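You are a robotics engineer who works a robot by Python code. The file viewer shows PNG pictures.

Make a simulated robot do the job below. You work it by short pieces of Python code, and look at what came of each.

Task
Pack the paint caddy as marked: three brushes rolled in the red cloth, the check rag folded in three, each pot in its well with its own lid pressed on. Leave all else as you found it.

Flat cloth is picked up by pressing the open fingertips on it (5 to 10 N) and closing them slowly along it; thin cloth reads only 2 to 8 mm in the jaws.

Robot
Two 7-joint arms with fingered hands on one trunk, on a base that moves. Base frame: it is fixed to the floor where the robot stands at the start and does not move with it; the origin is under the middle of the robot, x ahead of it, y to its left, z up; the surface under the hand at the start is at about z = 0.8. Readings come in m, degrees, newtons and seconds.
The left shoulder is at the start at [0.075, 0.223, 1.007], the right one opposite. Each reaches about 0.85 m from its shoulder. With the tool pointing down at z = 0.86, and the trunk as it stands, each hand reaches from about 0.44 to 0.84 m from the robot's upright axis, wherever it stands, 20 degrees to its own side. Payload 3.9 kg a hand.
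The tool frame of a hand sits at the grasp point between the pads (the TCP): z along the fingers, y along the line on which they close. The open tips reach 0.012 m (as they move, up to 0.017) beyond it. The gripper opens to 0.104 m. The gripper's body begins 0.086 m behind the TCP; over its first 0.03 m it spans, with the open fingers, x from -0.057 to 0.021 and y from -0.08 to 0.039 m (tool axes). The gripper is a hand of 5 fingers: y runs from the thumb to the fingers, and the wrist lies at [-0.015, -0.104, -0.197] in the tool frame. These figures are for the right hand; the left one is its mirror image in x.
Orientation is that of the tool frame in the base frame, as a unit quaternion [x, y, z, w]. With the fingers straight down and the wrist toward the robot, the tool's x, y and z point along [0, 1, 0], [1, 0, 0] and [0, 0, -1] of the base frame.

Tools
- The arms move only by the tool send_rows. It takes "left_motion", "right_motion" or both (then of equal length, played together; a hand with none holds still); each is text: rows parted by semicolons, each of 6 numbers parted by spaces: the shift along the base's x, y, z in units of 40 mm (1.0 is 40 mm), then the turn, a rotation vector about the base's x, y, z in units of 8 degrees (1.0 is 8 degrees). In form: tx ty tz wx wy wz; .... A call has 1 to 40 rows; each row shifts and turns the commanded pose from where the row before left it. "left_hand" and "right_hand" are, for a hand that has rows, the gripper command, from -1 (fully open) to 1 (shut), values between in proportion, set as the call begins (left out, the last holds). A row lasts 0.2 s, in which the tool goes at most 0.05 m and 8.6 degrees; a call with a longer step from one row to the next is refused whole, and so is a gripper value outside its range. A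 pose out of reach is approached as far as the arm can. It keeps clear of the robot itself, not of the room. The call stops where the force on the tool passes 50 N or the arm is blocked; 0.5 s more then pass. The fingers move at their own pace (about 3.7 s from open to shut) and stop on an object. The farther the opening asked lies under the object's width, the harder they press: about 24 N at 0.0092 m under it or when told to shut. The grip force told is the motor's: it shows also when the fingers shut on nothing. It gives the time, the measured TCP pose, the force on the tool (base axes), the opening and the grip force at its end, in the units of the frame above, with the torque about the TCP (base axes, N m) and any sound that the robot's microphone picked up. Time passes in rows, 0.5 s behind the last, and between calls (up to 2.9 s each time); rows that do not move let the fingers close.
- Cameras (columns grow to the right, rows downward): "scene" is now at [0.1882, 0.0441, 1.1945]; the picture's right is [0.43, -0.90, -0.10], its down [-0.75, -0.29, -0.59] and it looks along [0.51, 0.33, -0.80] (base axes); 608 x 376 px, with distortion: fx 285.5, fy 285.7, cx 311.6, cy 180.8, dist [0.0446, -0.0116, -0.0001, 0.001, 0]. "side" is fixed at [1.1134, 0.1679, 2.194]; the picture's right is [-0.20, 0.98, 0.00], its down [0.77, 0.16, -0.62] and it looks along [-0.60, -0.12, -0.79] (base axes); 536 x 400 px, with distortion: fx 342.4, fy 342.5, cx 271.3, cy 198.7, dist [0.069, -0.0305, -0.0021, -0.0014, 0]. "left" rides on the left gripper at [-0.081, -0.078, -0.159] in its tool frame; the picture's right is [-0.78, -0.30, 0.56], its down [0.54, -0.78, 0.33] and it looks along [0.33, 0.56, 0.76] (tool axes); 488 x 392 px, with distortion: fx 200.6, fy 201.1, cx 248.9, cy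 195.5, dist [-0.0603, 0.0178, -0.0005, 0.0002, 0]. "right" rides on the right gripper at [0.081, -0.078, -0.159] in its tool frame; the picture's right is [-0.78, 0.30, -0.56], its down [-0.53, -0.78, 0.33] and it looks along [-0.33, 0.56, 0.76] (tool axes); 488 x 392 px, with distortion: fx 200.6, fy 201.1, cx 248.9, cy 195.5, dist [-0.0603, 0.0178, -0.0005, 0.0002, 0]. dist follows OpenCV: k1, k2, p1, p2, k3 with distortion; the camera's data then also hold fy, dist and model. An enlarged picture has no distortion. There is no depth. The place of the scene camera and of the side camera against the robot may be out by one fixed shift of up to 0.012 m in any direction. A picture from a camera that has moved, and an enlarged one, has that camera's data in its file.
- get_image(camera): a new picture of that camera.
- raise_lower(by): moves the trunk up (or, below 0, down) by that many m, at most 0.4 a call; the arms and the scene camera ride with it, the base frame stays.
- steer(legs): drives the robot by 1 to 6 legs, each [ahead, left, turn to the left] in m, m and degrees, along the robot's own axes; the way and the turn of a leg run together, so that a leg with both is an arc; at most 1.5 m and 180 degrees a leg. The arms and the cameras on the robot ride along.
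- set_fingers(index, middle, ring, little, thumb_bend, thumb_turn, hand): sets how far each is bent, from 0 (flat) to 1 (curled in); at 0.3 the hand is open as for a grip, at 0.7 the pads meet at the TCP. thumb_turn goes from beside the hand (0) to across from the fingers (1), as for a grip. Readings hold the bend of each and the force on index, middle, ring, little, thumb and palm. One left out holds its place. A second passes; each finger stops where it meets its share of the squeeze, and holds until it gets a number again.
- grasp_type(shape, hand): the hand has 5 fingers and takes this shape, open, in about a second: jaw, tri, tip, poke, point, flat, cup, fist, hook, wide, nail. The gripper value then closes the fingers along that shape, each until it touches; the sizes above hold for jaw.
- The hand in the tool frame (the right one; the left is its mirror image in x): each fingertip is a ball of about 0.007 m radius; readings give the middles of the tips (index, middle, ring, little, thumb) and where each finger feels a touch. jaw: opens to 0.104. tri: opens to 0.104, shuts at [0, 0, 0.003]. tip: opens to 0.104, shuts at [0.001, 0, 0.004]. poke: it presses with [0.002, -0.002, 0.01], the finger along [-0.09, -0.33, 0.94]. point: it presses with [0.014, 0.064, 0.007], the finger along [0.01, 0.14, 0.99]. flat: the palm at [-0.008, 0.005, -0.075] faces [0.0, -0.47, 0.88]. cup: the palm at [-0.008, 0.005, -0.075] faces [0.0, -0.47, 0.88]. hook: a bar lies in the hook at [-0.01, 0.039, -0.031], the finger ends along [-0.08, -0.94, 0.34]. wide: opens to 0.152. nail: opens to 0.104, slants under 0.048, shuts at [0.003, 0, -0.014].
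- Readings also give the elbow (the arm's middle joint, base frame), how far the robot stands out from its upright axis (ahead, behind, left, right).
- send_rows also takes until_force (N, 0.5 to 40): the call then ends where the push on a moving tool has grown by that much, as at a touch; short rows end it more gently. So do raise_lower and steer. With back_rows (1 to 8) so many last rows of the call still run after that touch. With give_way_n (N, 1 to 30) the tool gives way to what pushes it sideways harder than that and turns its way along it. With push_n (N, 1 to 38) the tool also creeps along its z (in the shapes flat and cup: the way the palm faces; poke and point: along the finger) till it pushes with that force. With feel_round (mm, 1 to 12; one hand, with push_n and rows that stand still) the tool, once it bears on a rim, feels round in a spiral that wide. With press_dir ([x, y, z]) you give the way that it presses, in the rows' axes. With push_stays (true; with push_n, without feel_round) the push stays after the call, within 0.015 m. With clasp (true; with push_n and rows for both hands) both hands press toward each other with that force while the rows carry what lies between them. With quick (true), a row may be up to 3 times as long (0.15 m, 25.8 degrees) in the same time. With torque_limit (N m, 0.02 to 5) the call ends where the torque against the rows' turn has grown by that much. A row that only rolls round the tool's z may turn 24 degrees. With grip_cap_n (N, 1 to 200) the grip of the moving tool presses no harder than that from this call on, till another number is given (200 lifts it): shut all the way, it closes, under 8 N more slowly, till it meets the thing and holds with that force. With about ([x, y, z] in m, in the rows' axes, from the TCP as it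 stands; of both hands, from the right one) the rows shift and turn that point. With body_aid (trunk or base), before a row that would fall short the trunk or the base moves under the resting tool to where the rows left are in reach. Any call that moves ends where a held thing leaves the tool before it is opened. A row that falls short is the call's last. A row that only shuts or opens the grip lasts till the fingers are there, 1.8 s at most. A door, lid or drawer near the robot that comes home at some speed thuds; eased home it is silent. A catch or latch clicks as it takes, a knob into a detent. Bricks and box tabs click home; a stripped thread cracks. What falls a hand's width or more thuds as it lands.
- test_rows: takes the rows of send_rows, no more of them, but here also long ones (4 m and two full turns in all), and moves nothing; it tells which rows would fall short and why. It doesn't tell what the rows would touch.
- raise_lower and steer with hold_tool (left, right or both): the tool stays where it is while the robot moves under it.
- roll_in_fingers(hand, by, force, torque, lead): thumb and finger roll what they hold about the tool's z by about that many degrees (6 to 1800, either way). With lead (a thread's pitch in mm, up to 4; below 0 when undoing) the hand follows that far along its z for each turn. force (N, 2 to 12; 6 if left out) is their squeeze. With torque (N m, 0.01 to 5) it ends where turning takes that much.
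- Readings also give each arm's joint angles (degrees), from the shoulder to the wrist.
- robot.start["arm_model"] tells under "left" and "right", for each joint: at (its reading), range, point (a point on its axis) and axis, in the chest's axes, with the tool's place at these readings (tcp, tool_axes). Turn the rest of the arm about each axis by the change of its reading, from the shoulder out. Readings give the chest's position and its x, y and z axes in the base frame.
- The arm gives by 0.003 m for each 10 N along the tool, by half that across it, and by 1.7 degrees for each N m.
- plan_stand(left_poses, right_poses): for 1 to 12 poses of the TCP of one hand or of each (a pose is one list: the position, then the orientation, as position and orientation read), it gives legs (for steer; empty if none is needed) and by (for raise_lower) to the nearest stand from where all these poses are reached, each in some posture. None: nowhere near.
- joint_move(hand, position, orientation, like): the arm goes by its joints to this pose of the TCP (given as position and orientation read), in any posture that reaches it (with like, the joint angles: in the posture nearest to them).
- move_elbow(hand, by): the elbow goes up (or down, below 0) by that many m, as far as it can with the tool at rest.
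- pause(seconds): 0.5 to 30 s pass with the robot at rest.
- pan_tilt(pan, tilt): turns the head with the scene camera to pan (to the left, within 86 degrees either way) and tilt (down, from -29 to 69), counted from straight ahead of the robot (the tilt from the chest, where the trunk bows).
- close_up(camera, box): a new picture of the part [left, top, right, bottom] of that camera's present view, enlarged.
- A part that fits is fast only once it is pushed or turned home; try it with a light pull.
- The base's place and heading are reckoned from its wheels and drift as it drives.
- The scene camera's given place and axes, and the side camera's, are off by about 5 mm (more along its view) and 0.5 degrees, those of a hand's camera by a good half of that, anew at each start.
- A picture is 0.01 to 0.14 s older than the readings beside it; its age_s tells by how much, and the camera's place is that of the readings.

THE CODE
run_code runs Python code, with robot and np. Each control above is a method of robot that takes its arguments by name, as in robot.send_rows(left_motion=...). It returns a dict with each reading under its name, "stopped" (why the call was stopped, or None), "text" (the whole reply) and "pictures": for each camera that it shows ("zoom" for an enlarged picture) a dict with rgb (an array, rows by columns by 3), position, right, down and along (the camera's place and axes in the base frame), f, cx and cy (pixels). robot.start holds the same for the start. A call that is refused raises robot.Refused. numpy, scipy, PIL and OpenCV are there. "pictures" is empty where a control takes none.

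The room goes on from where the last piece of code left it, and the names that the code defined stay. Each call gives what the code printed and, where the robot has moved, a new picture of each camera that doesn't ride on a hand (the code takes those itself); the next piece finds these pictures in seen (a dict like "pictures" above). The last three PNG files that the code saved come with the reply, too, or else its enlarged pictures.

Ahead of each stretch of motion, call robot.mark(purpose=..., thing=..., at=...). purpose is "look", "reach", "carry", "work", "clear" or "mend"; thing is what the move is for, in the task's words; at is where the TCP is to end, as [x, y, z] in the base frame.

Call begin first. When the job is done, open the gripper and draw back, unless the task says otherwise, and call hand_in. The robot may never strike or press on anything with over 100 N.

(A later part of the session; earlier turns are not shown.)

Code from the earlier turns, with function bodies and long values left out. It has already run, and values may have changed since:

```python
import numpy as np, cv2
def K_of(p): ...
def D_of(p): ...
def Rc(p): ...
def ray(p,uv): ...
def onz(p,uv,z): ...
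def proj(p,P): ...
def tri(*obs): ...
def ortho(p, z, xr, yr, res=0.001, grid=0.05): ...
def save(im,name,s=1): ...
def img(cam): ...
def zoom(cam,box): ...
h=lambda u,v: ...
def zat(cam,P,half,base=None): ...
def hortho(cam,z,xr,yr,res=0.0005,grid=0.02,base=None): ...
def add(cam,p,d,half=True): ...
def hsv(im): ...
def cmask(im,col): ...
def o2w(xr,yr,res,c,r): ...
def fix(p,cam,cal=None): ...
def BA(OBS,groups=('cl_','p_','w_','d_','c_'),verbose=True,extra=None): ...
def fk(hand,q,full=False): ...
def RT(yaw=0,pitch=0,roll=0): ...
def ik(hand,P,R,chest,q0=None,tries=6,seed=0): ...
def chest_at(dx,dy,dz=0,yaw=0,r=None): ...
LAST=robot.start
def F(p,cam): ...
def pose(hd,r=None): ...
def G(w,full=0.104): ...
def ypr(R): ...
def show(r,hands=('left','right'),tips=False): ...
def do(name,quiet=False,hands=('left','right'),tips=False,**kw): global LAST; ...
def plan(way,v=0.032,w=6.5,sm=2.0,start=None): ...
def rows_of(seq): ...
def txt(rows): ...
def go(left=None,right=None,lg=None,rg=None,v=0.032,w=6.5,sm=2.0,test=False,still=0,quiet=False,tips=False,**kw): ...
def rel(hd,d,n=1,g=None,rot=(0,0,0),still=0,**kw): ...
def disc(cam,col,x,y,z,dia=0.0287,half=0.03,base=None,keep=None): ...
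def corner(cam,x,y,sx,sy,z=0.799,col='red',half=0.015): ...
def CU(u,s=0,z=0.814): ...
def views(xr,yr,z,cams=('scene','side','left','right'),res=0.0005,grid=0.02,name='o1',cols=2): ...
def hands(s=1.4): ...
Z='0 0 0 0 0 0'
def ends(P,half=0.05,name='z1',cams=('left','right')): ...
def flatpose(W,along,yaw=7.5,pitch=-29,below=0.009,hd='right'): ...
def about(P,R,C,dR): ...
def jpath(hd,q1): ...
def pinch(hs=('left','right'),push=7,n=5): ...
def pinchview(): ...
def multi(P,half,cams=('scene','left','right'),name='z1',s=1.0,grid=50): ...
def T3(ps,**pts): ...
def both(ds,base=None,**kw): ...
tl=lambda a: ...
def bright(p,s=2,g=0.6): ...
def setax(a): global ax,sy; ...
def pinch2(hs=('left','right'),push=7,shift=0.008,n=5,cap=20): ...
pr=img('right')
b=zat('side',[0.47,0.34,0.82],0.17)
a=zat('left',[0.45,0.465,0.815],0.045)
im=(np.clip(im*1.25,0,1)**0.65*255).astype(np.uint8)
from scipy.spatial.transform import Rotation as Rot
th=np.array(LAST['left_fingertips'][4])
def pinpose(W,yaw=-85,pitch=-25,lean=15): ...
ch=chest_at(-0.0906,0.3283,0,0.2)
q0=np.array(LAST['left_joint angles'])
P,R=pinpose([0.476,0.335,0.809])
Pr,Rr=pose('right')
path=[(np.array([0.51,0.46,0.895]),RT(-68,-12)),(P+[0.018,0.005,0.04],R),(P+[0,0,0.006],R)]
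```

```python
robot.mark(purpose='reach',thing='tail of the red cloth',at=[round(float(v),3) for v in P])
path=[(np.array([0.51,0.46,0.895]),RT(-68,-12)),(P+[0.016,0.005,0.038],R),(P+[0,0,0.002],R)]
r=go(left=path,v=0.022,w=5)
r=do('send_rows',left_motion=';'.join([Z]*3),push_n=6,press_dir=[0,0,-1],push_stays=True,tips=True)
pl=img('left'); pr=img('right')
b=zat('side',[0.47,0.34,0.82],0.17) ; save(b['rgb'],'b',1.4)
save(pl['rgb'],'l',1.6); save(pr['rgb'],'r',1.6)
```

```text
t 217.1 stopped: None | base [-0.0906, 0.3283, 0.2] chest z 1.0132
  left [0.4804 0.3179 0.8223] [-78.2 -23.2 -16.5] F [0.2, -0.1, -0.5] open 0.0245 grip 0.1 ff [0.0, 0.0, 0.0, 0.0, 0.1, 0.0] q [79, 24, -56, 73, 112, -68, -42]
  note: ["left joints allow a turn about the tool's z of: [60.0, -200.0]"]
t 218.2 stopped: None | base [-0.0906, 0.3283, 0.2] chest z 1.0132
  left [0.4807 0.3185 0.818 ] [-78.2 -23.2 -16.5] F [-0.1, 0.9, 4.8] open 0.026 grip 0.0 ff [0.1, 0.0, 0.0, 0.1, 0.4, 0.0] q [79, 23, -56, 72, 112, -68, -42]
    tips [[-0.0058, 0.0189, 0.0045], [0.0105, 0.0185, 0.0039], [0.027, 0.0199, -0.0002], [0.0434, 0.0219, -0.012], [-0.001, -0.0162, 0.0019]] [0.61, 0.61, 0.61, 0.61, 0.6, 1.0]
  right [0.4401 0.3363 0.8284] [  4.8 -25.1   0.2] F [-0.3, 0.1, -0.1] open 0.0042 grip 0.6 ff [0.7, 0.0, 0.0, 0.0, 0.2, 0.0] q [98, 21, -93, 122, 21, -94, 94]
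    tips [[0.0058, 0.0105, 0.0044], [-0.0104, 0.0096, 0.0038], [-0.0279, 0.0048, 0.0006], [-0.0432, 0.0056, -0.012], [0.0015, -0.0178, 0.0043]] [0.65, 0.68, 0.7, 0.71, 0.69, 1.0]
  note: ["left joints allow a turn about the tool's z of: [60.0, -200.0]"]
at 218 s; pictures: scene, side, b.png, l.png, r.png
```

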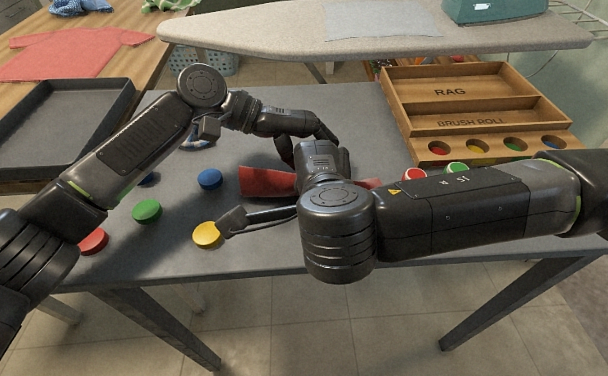

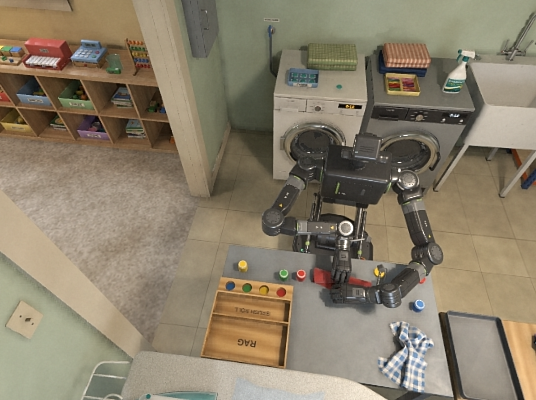

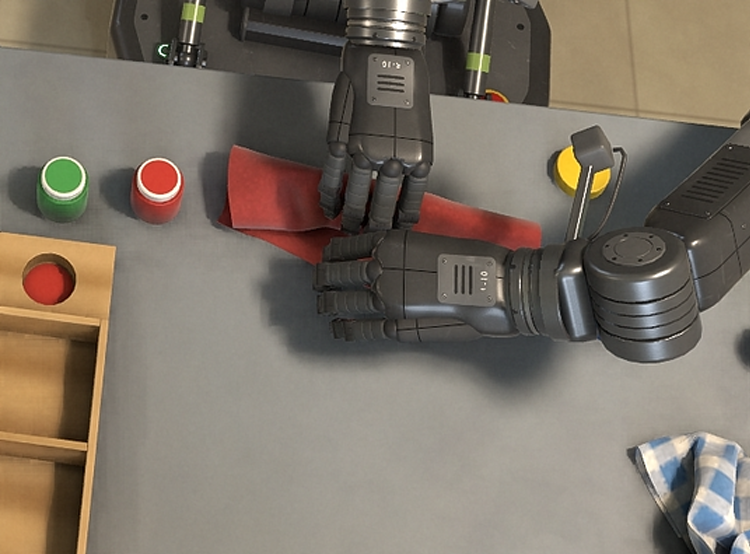

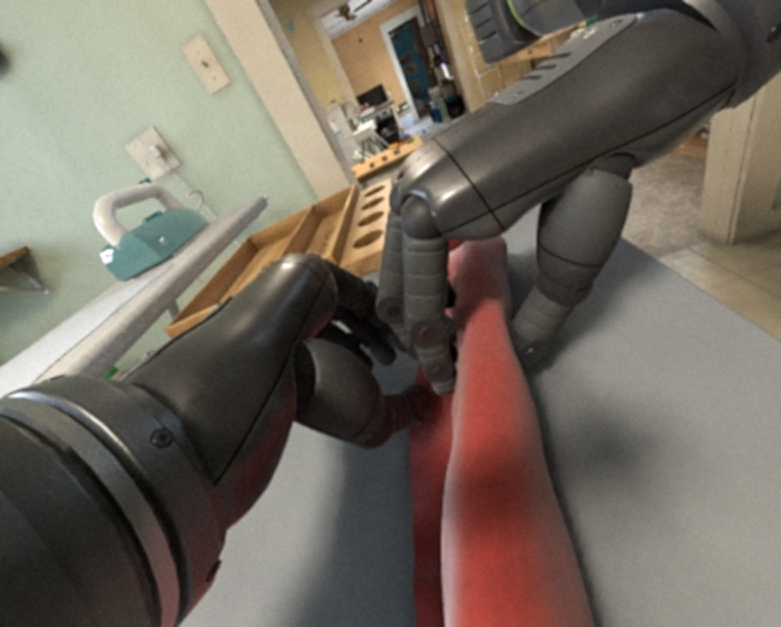

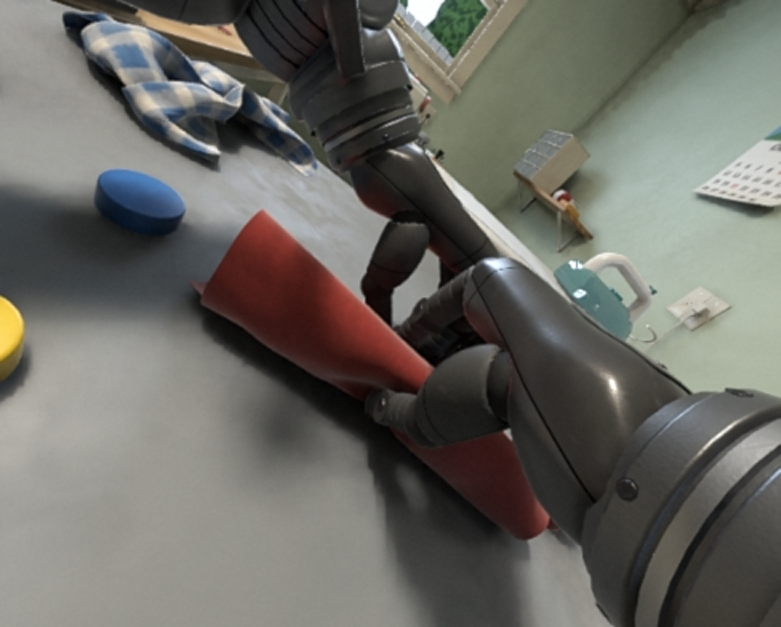

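```python
def byfinger(W,w,yaw,pitch):
    R=RT(yaw,pitch); return np.array(W)-R.apply([0,w/2+0.007,0.004]),R
def rows_from(hd,poses):
    P0,R0=pose(hd); out=[]
    for P1,R1 in poses:
        out.append(np.r_[(P1-P0)/0.04,np.degrees((R1*R0.inv()).as_rotvec())/8]); P0,R0=P1,R1
    return ';'.join(' '.join(f'{v:.4f}' for v in r) for r in out)
robot.mark(purpose='work',thing='brushes in the red cloth',at=[0.415,0.335,0.822])
ps_=[]
n=8
for i in range(1,n+1):
    t=i/n; w=0.008+min(1,i/7.5)*0.042
    ps_.append(byfinger([0.451-0.005*t,0.338,0.829-0.007*t],w,4.8,-25+17*t))
r=do('send_rows',right_motion=rows_from('right',ps_),right_hand=G(0.050),tips=True)
pl=img('left'); pr=img('right')
b=zat('side',[0.45,0.34,0.82],0.17) ; save(b['rgb'],'b',1.4)
save(pl['rgb'],'l',1.6); save(pr['rgb'],'r',1.6)
```

```text
t 221.0 stopped: None | base [-0.0906, 0.3283, 0.2] chest z 1.0132
  left [0.4802 0.3172 0.8206] [-78.2 -23.2 -16.5] F [0.0, -1.2, 5.3] open 0.0273 grip 0.0 ff [0.0, 0.0, 0.0, 0.0, 0.3, 0.1] q [79, 23, -56, 72, 112, -68, -42]
    tips [[-0.0058, 0.0189, 0.0045], [0.0105, 0.0185, 0.0039], [0.027, 0.0199, -0.0002], [0.0434, 0.0219, -0.012], [0.0014, -0.021, 0.0029]] [0.61, 0.61, 0.61, 0.61, 0.59, 1.0]
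  right [0.4147 0.3359 0.8211] [ 4.8 -8.1 -0.2] F [-0.1, -0.2, 0.9] open 0.049 grip 0.0 ff [0.0, 0.1, 0.0, 0.0, 0.0, 0.0] q [99, 21, -86, 118, 42, -94, 88]
    tips [[0.0066, 0.0321, 0.0038], [-0.0111, 0.032, 0.004], [-0.0279, 0.0329, 0.0001], [-0.0432, 0.035, -0.0121], [0.0005, -0.0329, 0.0032]] [0.51, 0.51, 0.51, 0.51, 0.52, 1.0]
  note: ["right joints allow a turn about the tool's z of: [90.0, -240.0]"]
at 221 s; pictures: scene, side, b.png, l.png, r.png
```

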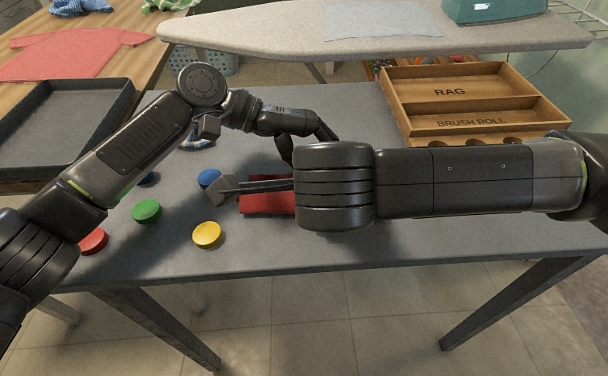

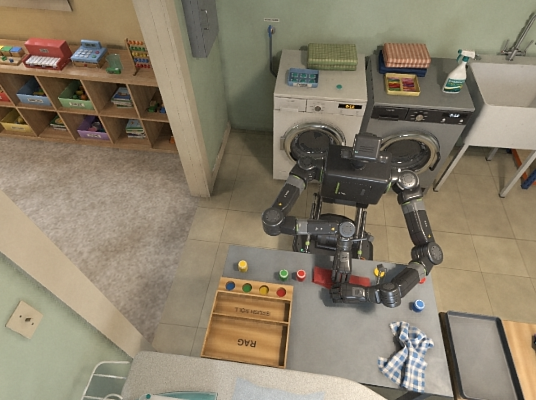

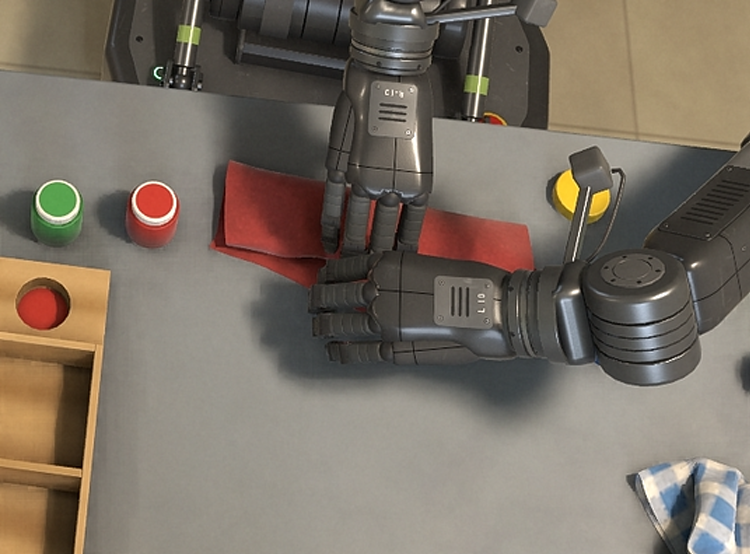

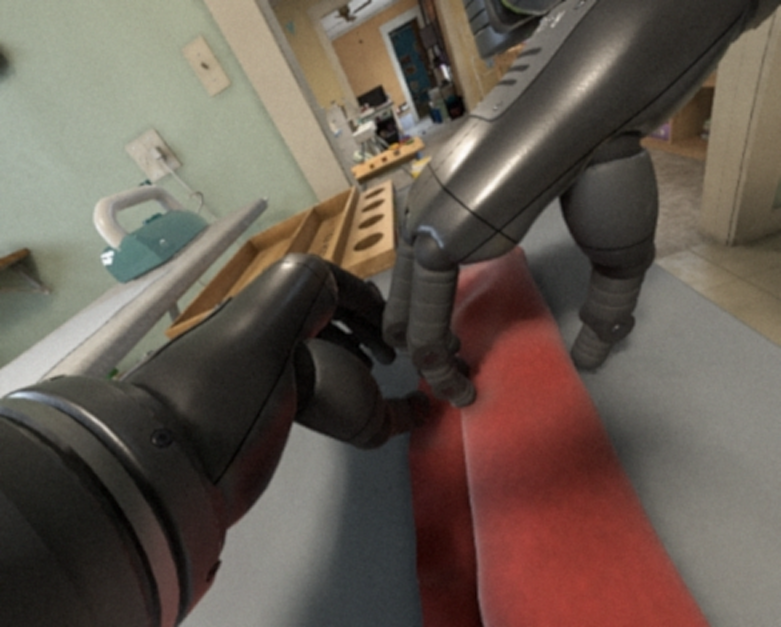

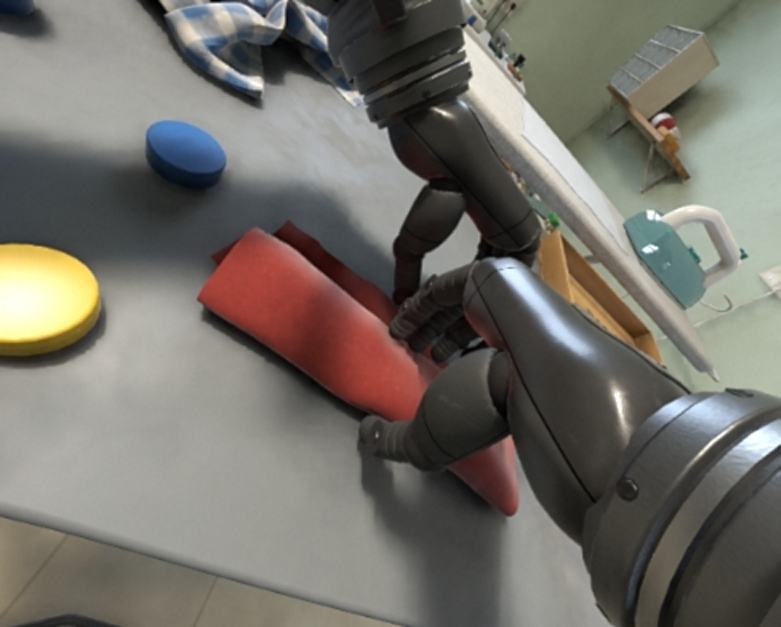

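```python
views((0.35,0.52),(0.19,0.50),0.808,cams=('side','left','right'),res=0.0004,name='o1',cols=1)
a=zat('right',[0.43,0.39,0.81],0.085); im=a['rgb'].astype(float)/255; save((np.clip(im*1.1,0,1)**0.8*255).astype(np.uint8),'a',2)
```

```text
at 221 s; pictures: o1.png, a.png
```

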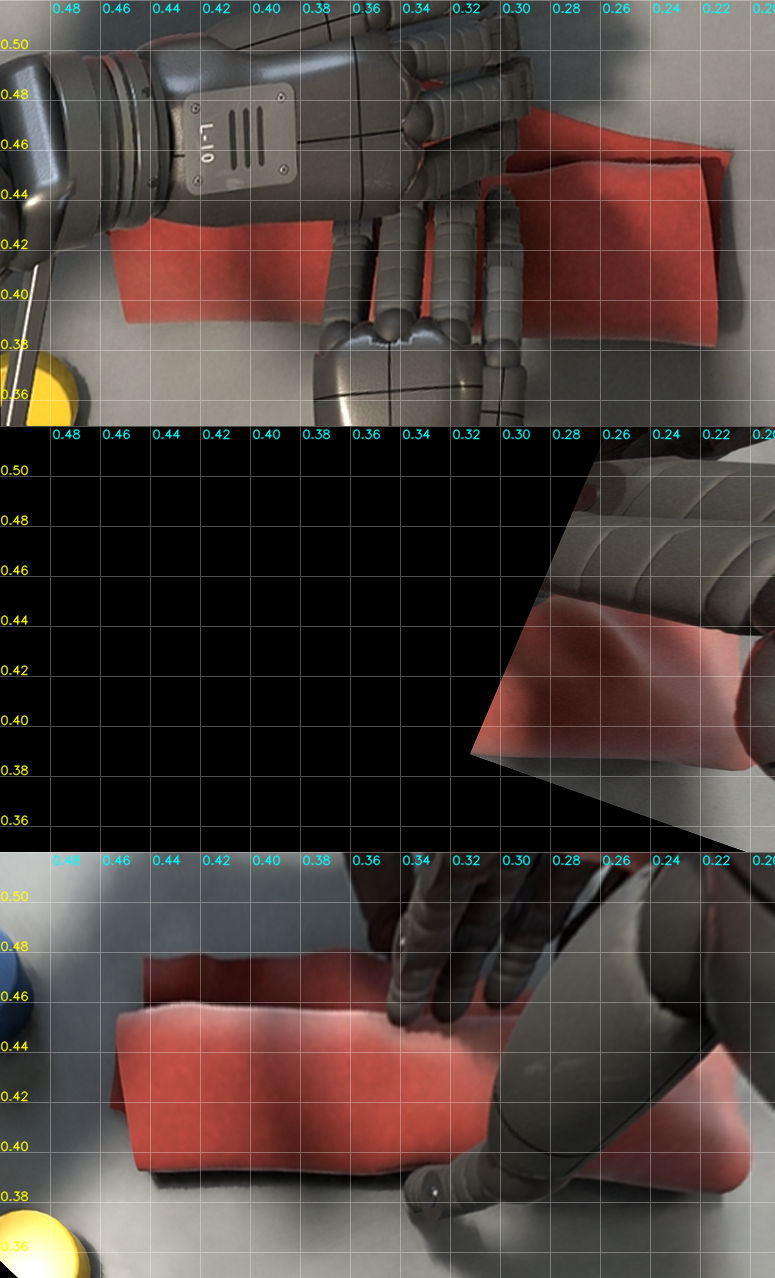

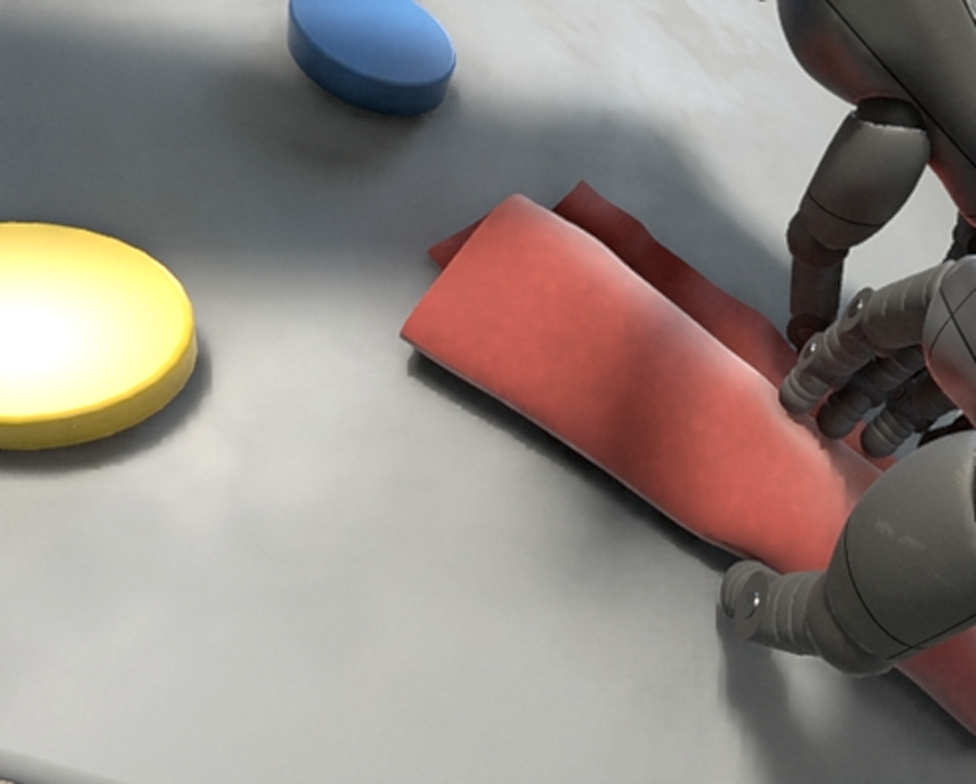

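```python
ps_=[byfinger([0.447,0.338,0.8185],0.05,4,-6),byfinger([0.445,0.338,0.816],0.05,3.5,-5)]
for i in range(1,9):
    ps_.append(byfinger([0.445-0.033*i/8,0.338-0.0015*i/8,0.816-0.001*i/8],0.05,3,-5))
r=do('send_rows',right_motion=rows_from('right',ps_),until_force=5,tips=True)
pl=img('left'); pr=img('right')
views((0.33,0.52),(0.19,0.50),0.808,cams=('side','right'),res=0.0004,name='o1',cols=1)
save(pl['rgb'],'l',1.6); save(pr['rgb'],'r',1.6)
```

```text
t 222.4 stopped: stopped in row 4 (right hand): the force on the tool changed by as much as was asked; the commanded pose now lies on the row's line, as far along as the tool got | base [-0.0906, 0.3283, 0.2] chest z 1.0132
  left [0.4808 0.318  0.8212] [-78.2 -23.  -16.4] F [0.7, 0.8, 6.2] open 0.0238 grip 0.0 ff [0.0, 0.1, 0.0, 0.0, 0.7, 0.2] q [79, 23, -56, 72, 112, -68, -42]
    tips [[-0.0058, 0.0189, 0.0045], [0.0105, 0.0185, 0.0039], [0.027, 0.0199, -0.0002], [0.0434, 0.0219, -0.012], [-0.001, -0.0208, 0.0044]] [0.61, 0.61, 0.61, 0.61, 0.62, 1.0]
  right [0.4125 0.3368 0.8206] [ 3.2 -5.4  0.2] F [-0.2, -0.1, 0.5] open 0.0496 grip 0.2 ff [0.0, 0.1, 0.0, 0.0, 0.1, 0.0] q [99, 20, -85, 116, 45, -96, 89]
    tips [[0.0059, 0.0307, 0.0036], [-0.0111, 0.032, 0.004], [-0.0279, 0.0329, 0.0001], [-0.0432, 0.035, -0.0121], [0.0005, -0.0329, 0.0032]] [0.51, 0.51, 0.51, 0.51, 0.5, 1.0]
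  note: ["right joints allow a turn about the tool's z of: [90.0, -240.0]", "stopped in row 4 (right hand): the force on the tool changed by as much as was asked; the commanded pose now lies on the row's line, as far along as the tool got"]
at 222 s; pictures: scene, side, o1.png, l.png, r.png
```

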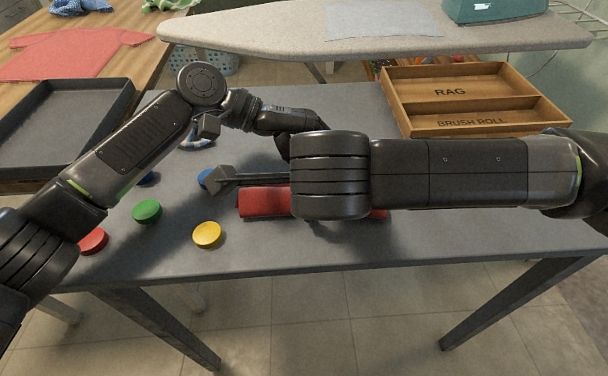

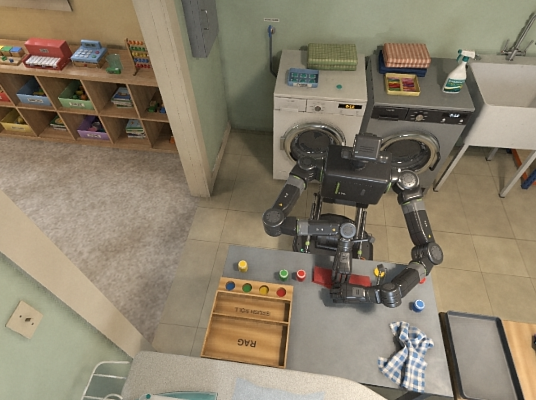

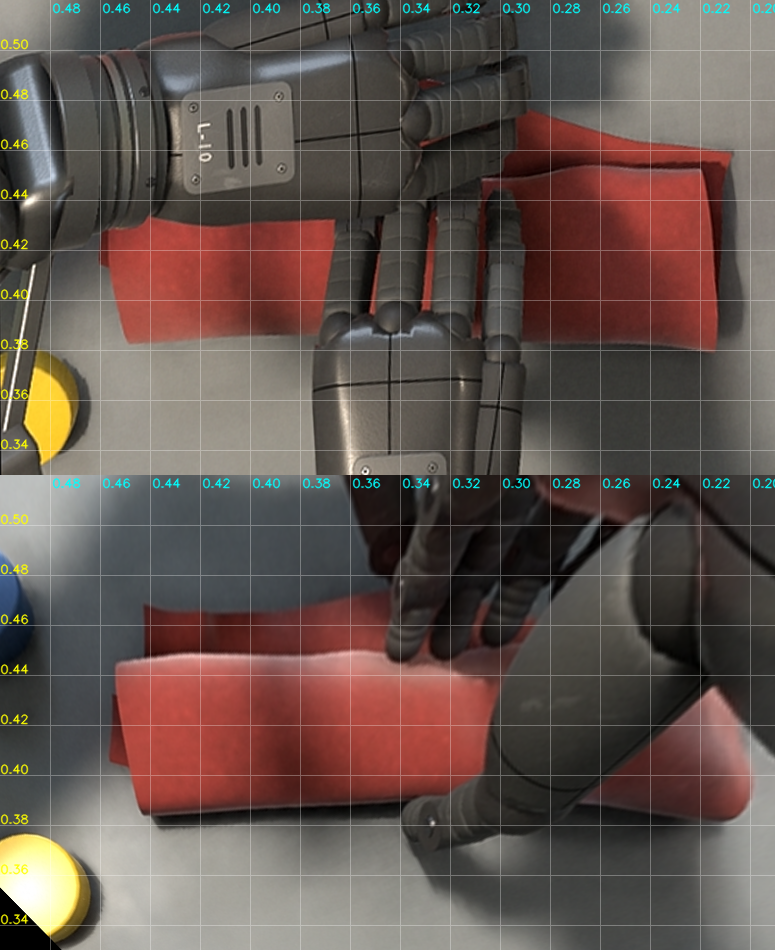

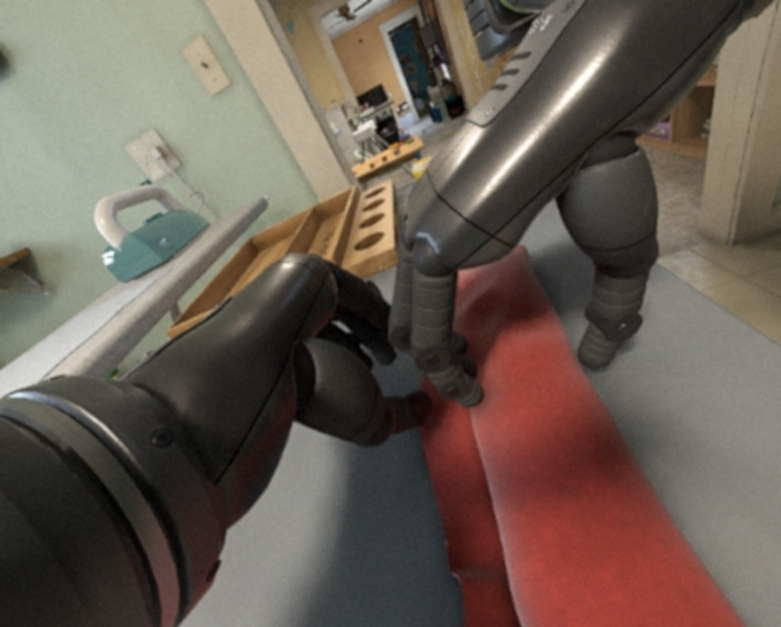

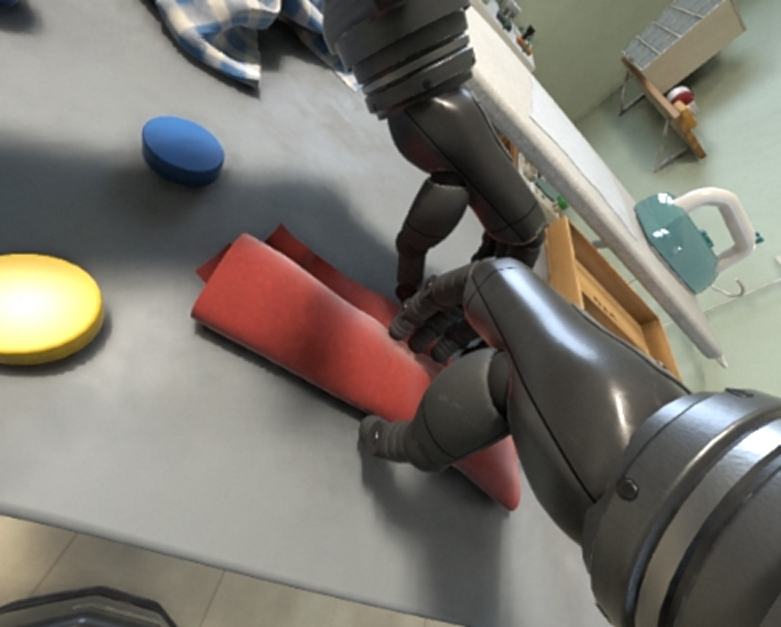

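```python
a=zat('left',[0.462,0.338,0.808],0.035); im=a['rgb'].astype(float)/255; save((np.clip(im*1.3,0,1)**0.65*255).astype(np.uint8),'a',2)
a=zat('right',[0.462,0.34,0.808],0.035); im=a['rgb'].astype(float)/255; save((np.clip(im*1.3,0,1)**0.65*255).astype(np.uint8),'b',2)
for hd in('left','right'):
    Pq,Rq=pose(hd); print(np.round(Pq+Rq.apply(np.array(LAST[hd+'_fingertips'])),4))
print(LAST['text'][-900:])
```

```text
[[0.4779 0.2986 0.8261]
 [0.4936 0.3006 0.8223]
 [0.5105 0.3025 0.8221]
 [0.529  0.3072 0.8291]
 [0.4751 0.3348 0.8094]]
[[0.443  0.3444 0.8199]
 [0.4453 0.3276 0.8196]
 [0.4468 0.3108 0.8235]
 [0.4486 0.2955 0.8358]
 [0.3801 0.3355 0.8143]]
ht_grasp_force: 0.2
right_shape: jaw
right_bend: [0.51, 0.51, 0.51, 0.51, 0.5, 1.0]
right_finger forces: [0.0, 0.1, 0.0, 0.0, 0.1, 0.0]
right_fingertips: [[0.0059, 0.0307, 0.0036], [-0.0111, 0.032, 0.004], [-0.0279, 0.0329, 0.0001], [-0.0432, 0.035, -0.0121], [0.0005, -0.0329, 0.0032]]
right_joint angles: [98.8, 20.0, -84.6, 116.2, 45.1, -95.6, 88.6]
right_elbow: [0.3, 0.012, 0.981]
right joints allow a turn about the tool's z of: [90.0, -240.0]
trunk travel left (down, up): [-0.135, 0.256]
robot x, y, heading: [-0.0906, 0.3283, 0.2]
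stands out: [0.66, 0.44, 0.42, 0.37]
chest position: [-0.0505, 0.3285, 1.0132]
chest axes: [[0.9724, 0.0013, -0.2332], [-0.0014, 1.0, -0.0004], [0.2332, 0.0008, 0.9724]]
head pan, tilt: [-0.1, 35.0]
stopped in row 4 (right hand): the force on the tool changed by as much as was asked; the commanded pose now lies on the row's line, as far along as the tool got
at 222 s; pictures: a.png, b.png
```

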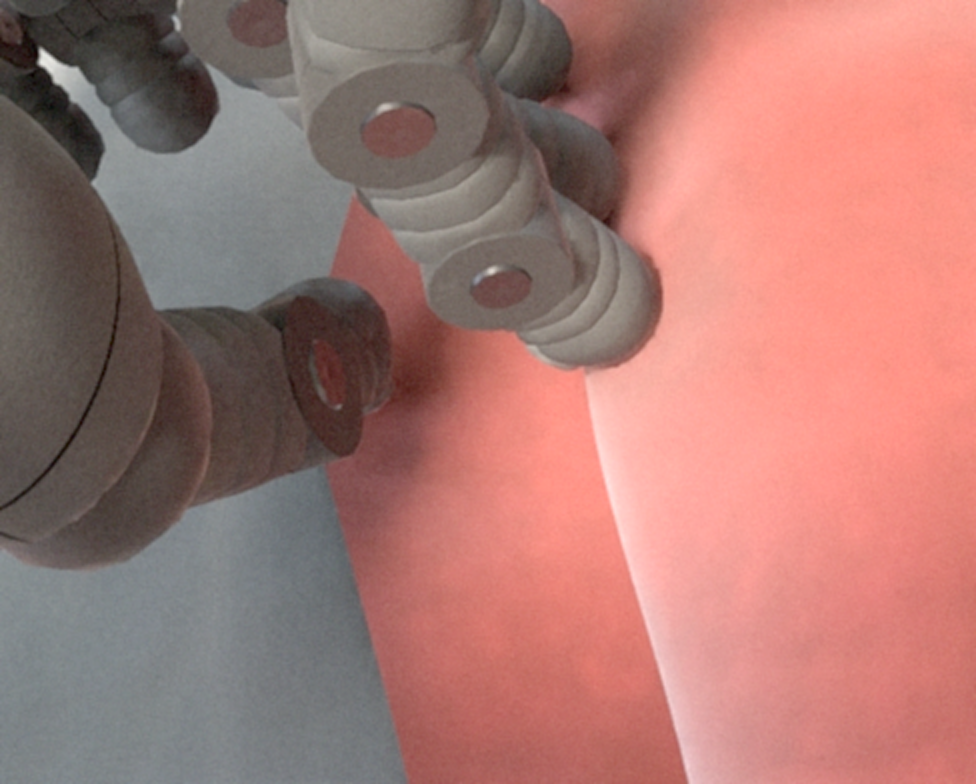

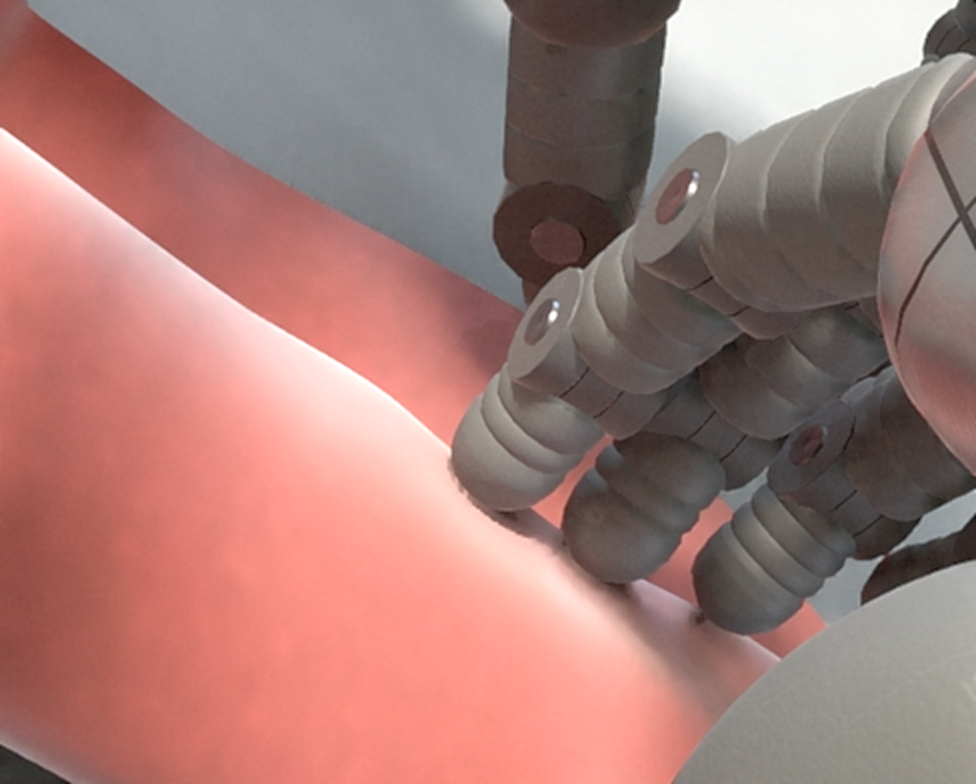

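```python
def bythumb(W,w,yaw,pitch):
    R=RT(yaw,pitch); return np.array(W)-R.apply([0,-(w/2+0.008),0.003]),R
PL,RL=pose('left')
robot.mark(purpose='work',thing='brushes in the red cloth',at=[0.41,0.336,0.814])
lp=[(PL+np.array(d),RL) for d in ([0.001,0,0.004],[0.006,0,0.009],[0.013,0,0.012],[0.018,0,0.013],[0.020,0,0.013],[0.020,0,0.013])]
rp=[bythumb([0.380,0.3355,z],w,3,p) for z,w,p in ((0.816,0.052,-5),(0.816,0.056,-4),(0.816,0.061,-3),(0.815,0.064,-1.5),(0.8125,0.064,-0.5),(0.811,0.064,0))]
r=do('send_rows',left_motion=rows_from('left',lp),right_motion=rows_from('right',rp),right_hand=G(0.064))
Pq,Rq=pose('right'); print(np.round(Pq+Rq.apply(np.array(LAST['right_fingertips'])),4))
a=zat('left',[0.45,0.338,0.808],0.05); im=a['rgb'].astype(float)/255; save((np.clip(im*1.2,0,1)**0.7*255).astype(np.uint8),'a',1.6)
```

```text
t 223.9 stopped: None | base [-0.0906, 0.3283, 0.2] chest z 1.0132
  left [0.5006 0.3175 0.8303] [-78.3 -23.1 -16.5] F [0.4, 0.2, -0.3] open 0.0258 grip 0.0 ff [0.1, 0.0, 0.0, 0.1, 0.0, 0.0] q [81, 20, -55, 66, 112, -70, -44]
  right [0.4196 0.3367 0.8142] [ 3.2 -0.3  0.2] F [0.0, -0.2, 0.4] open 0.0631 grip 0.1 ff [0.0, 0.0, 0.0, 0.1, 0.0, 0.0] q [98, 20, -83, 112, 50, -94, 85]
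  note: ["left joints allow a turn about the tool's z of: [40.0, -190.0]", "right joints allow a turn about the tool's z of: [110.0, -220.0]"]
[[0.458  0.3456 0.8106]
 [0.4591 0.3276 0.8107]
 [0.4599 0.3111 0.8141]
 [0.4632 0.2959 0.8264]
 [0.3796 0.3341 0.8113]]
at 224 s; pictures: scene, side, a.png
```

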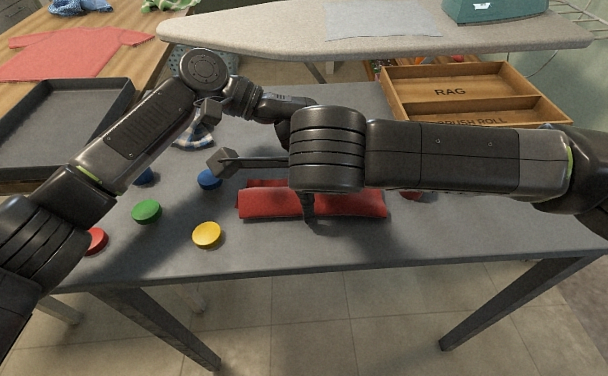

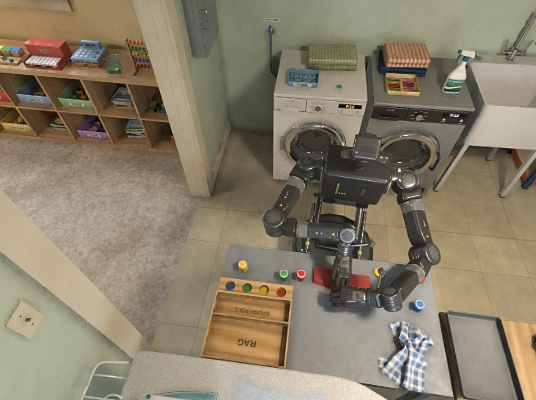

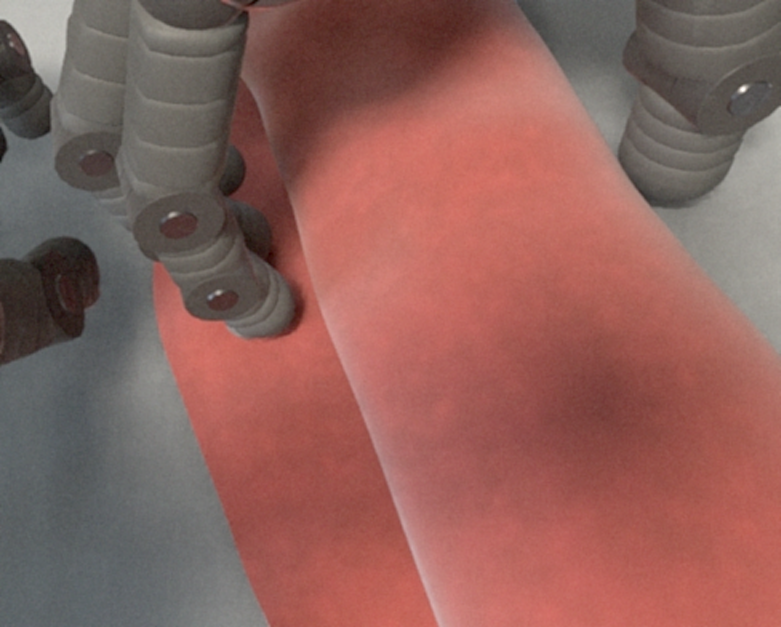

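```python
rp=[bythumb([0.3796,0.3343,0.8127],w,3,0) for w in (0.060,0.0545,0.049,0.0435,0.040,0.040)]
r=do('send_rows',right_motion=rows_from('right',rp),right_hand=G(0.040))
Pq,Rq=pose('right'); print(np.round(Pq+Rq.apply(np.array(LAST['right_fingertips'])),4))
a=zat('left',[0.44,0.338,0.808],0.07); im=a['rgb'].astype(float)/255; save((np.clip(im*1.2,0,1)**0.7*255).astype(np.uint8),'a',1.6)
views((0.33,0.52),(0.19,0.50),0.804,cams=('side','right'),res=0.0004,name='o1',cols=1)
```

```text
t 225.6 stopped: None | base [-0.0906, 0.3283, 0.2] chest z 1.0132
  left [0.5006 0.3178 0.83  ] [-78.2 -23.2 -16.5] F [0.3, 0.1, 0.0] open 0.0258 grip 0.0 ff [0.1, 0.1, 0.1, 0.1, 0.1, 0.0] q [81, 21, -55, 66, 112, -70, -44]
  right [0.4082 0.3366 0.8153] [2.8 0.2 0.2] F [0.2, 0.0, 0.2] open 0.0319 grip 1.9 ff [0.0, 0.0, 0.0, 0.0, 0.0, 0.0] q [98, 20, -83, 113, 50, -96, 86]
  note: ["right joints allow a turn about the tool's z of: [120.0, -230.0]"]
[[0.4297 0.3442 0.811 ]
 [0.4328 0.3267 0.8121]
 [0.4295 0.3097 0.8143]
 [0.4315 0.2947 0.8273]
 [0.3882 0.3355 0.813 ]]
at 226 s; pictures: scene, side, a.png, o1.png
```

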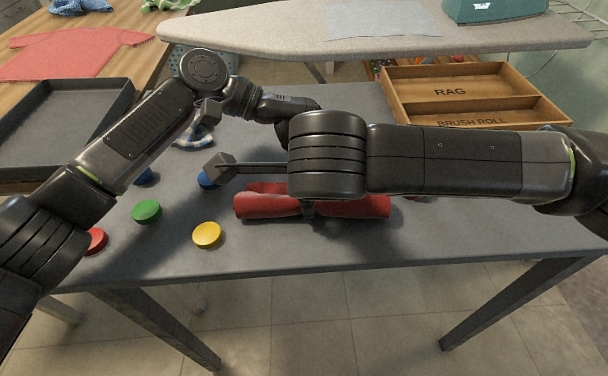

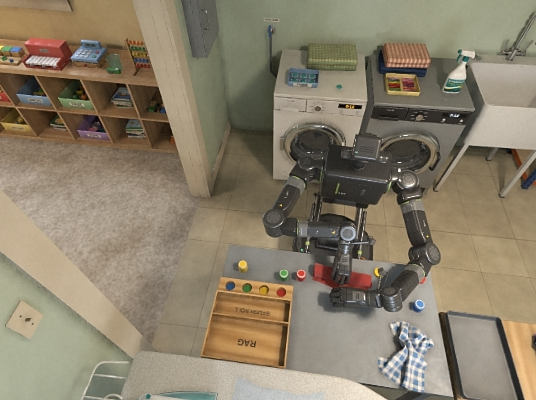

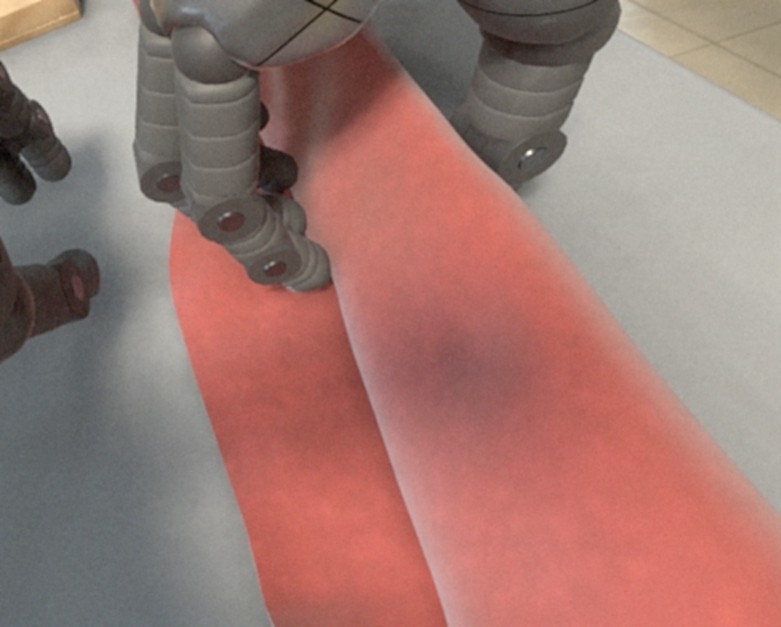

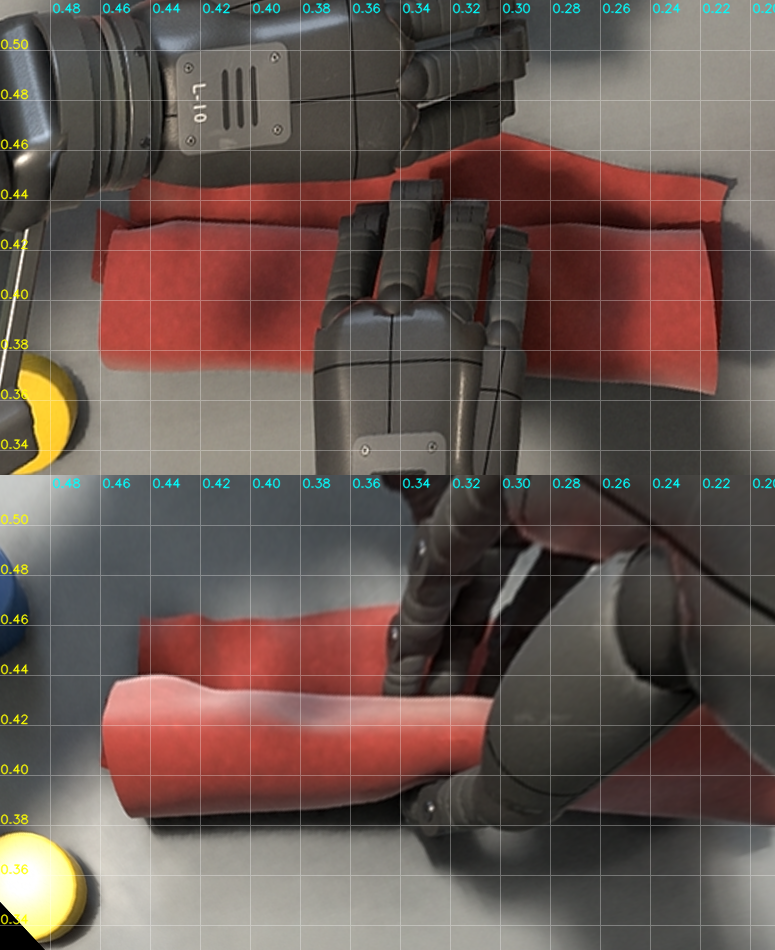

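```python
th=np.array([0,-0.0205,0.0035])
P,R=pinpose([0.4605,0.333,0.809],-76,-29,27)
print(np.round(P+R.apply(np.array(LAST['left_fingertips'])),3))
robot.mark(purpose='reach',thing='tail of the red cloth',at=[round(float(v),3) for v in P])
r=go(left=[(P+[0.012,0,0.009],R),(P+[0.001,0,0.005],R),(P+[0,0,0.001],R)],v=0.008,w=3.5,until_force=4)
if not r['stopped']:
    r=do('send_rows',left_motion=';'.join([Z]*2),push_n=5,press_dir=[0,0,-1],push_stays=True)
for hd in('left','right'):
    Pq,Rq=pose(hd); print(np.round(Pq+Rq.apply(np.array(LAST[hd+'_fingertips'])),4))
a=zat('left',[0.44,0.338,0.808],0.07); im=a['rgb'].astype(float)/255; save((np.clip(im*1.2,0,1)**0.7*255).astype(np.uint8),'a',1.6)
```

```text
[[0.471 0.298 0.824]
 [0.485 0.302 0.817]
 [0.501 0.307 0.814]
 [0.52  0.315 0.817]
 [0.461 0.334 0.81 ]]
t 228.0 stopped: None | base [-0.0906, 0.3283, 0.2] chest z 1.0132
  left [0.4697 0.3172 0.8197] [-64.5 -19.7 -27.7] F [0.3, 0.1, -0.5] open 0.0258 grip 0.1 ff [0.1, 0.1, 0.0, 0.1, 0.0, 0.0] q [77, 26, -56, 78, 110, -63, -25]
  note: ["left joints allow a turn about the tool's z of: [60.0, -180.0]"]
t 228.7 stopped: None | base [-0.0906, 0.3283, 0.2] chest z 1.0133
  left [0.47   0.3183 0.8181] [-64.6 -19.8 -27.7] F [0.5, 1.6, 4.3] open 0.0258 grip 0.1 ff [0.0, 0.0, 0.1, 0.0, 4.2, 0.0] q [77, 26, -56, 78, 110, -63, -26]
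  right [0.408  0.337  0.8154] [2.8 0.2 0.2] F [0.1, -0.3, 0.7] open 0.0301 grip 0.4 ff [0.1, 0.1, 0.1, 0.0, 0.1, 0.0] q [98, 20, -83, 113, 50, -96, 86]
  note: ["left joints allow a turn about the tool's z of: [60.0, -180.0]"]
[[0.4713 0.2987 0.8233]
 [0.4854 0.3032 0.8165]
 [0.5015 0.3079 0.8132]
 [0.52   0.3156 0.8166]
 [0.4605 0.3317 0.8094]]
[[0.4295 0.3446 0.8111]
 [0.4321 0.3276 0.8114]
 [0.427  0.3103 0.8156]
 [0.4289 0.2958 0.8274]
 [0.3859 0.3353 0.8123]]
at 229 s; pictures: scene, side, a.png
```

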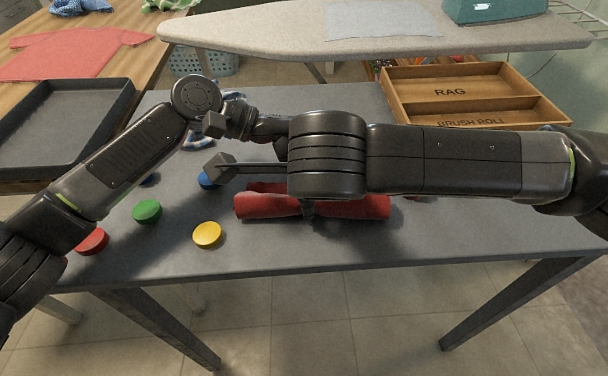

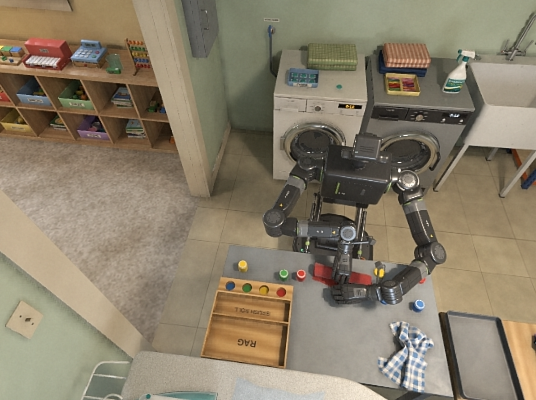

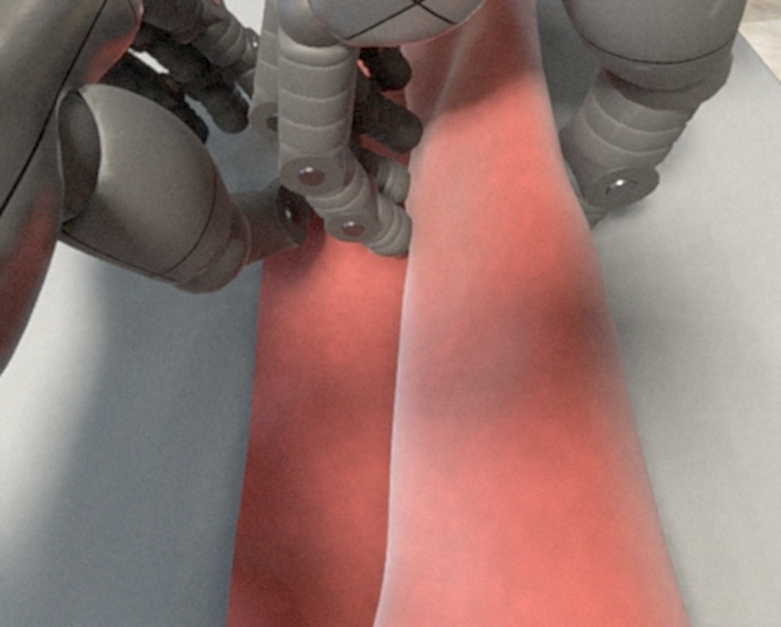

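```python
robot.mark(purpose='work',thing='brushes in the red cloth',at=[0.372,0.335,0.816])
rp=[]
n=9
for i in range(1,n+1):
    w=min(0.052,0.031+0.0056*i)
    rp.append(byfinger([0.431-0.028*i/n,0.338-0.0014*i/n,0.8125],w,3,0))
r=do('send_rows',right_motion=rows_from('right',rp),right_hand=G(0.052),until_force=3.5)
for hd in('left','right'):
    Pq,Rq=pose(hd); print(np.round(Pq+Rq.apply(np.array(LAST[hd+'_fingertips'])),4))
a=zat('left',[0.42,0.338,0.808],0.08); im=a['rgb'].astype(float)/255; save((np.clip(im*1.2,0,1)**0.7*255).astype(np.uint8),'a',1.6)
views((0.32,0.50),(0.19,0.50),0.804,cams=('side','right'),res=0.0004,name='o1',cols=1)
```

```text
t 231.0 stopped: None | base [-0.0906, 0.3283, 0.2] chest z 1.0134
  left [0.4698 0.3173 0.8191] [-64.6 -19.8 -27.7] F [0.0, 0.1, 6.2] open 0.0246 grip 0.0 ff [0.0, 0.0, 0.1, 0.1, 6.2, 0.0] q [77, 26, -56, 78, 110, -63, -26]
  right [0.3694 0.334  0.817 ] [ 3.2  0.3 -0.3] F [0.5, -0.1, 0.6] open 0.0522 grip 0.0 ff [0.1, 0.0, 0.0, 0.0, 0.0, 0.1] q [98, 19, -83, 120, 52, -100, 92]
  note: ["right joints allow a turn about the tool's z of: [90.0, -240.0]"]
[[0.4711 0.2977 0.8243]
 [0.4852 0.3022 0.8175]
 [0.5013 0.3069 0.8142]
 [0.5198 0.3146 0.8176]
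 [0.4618 0.332  0.8105]]
[[0.4021 0.3412 0.8126]
 [0.4031 0.3252 0.8133]
 [0.4053 0.308  0.8168]
 [0.4081 0.2926 0.8286]
 [0.3355 0.3312 0.8139]]
at 231 s; pictures: scene, side, a.png, o1.png
```

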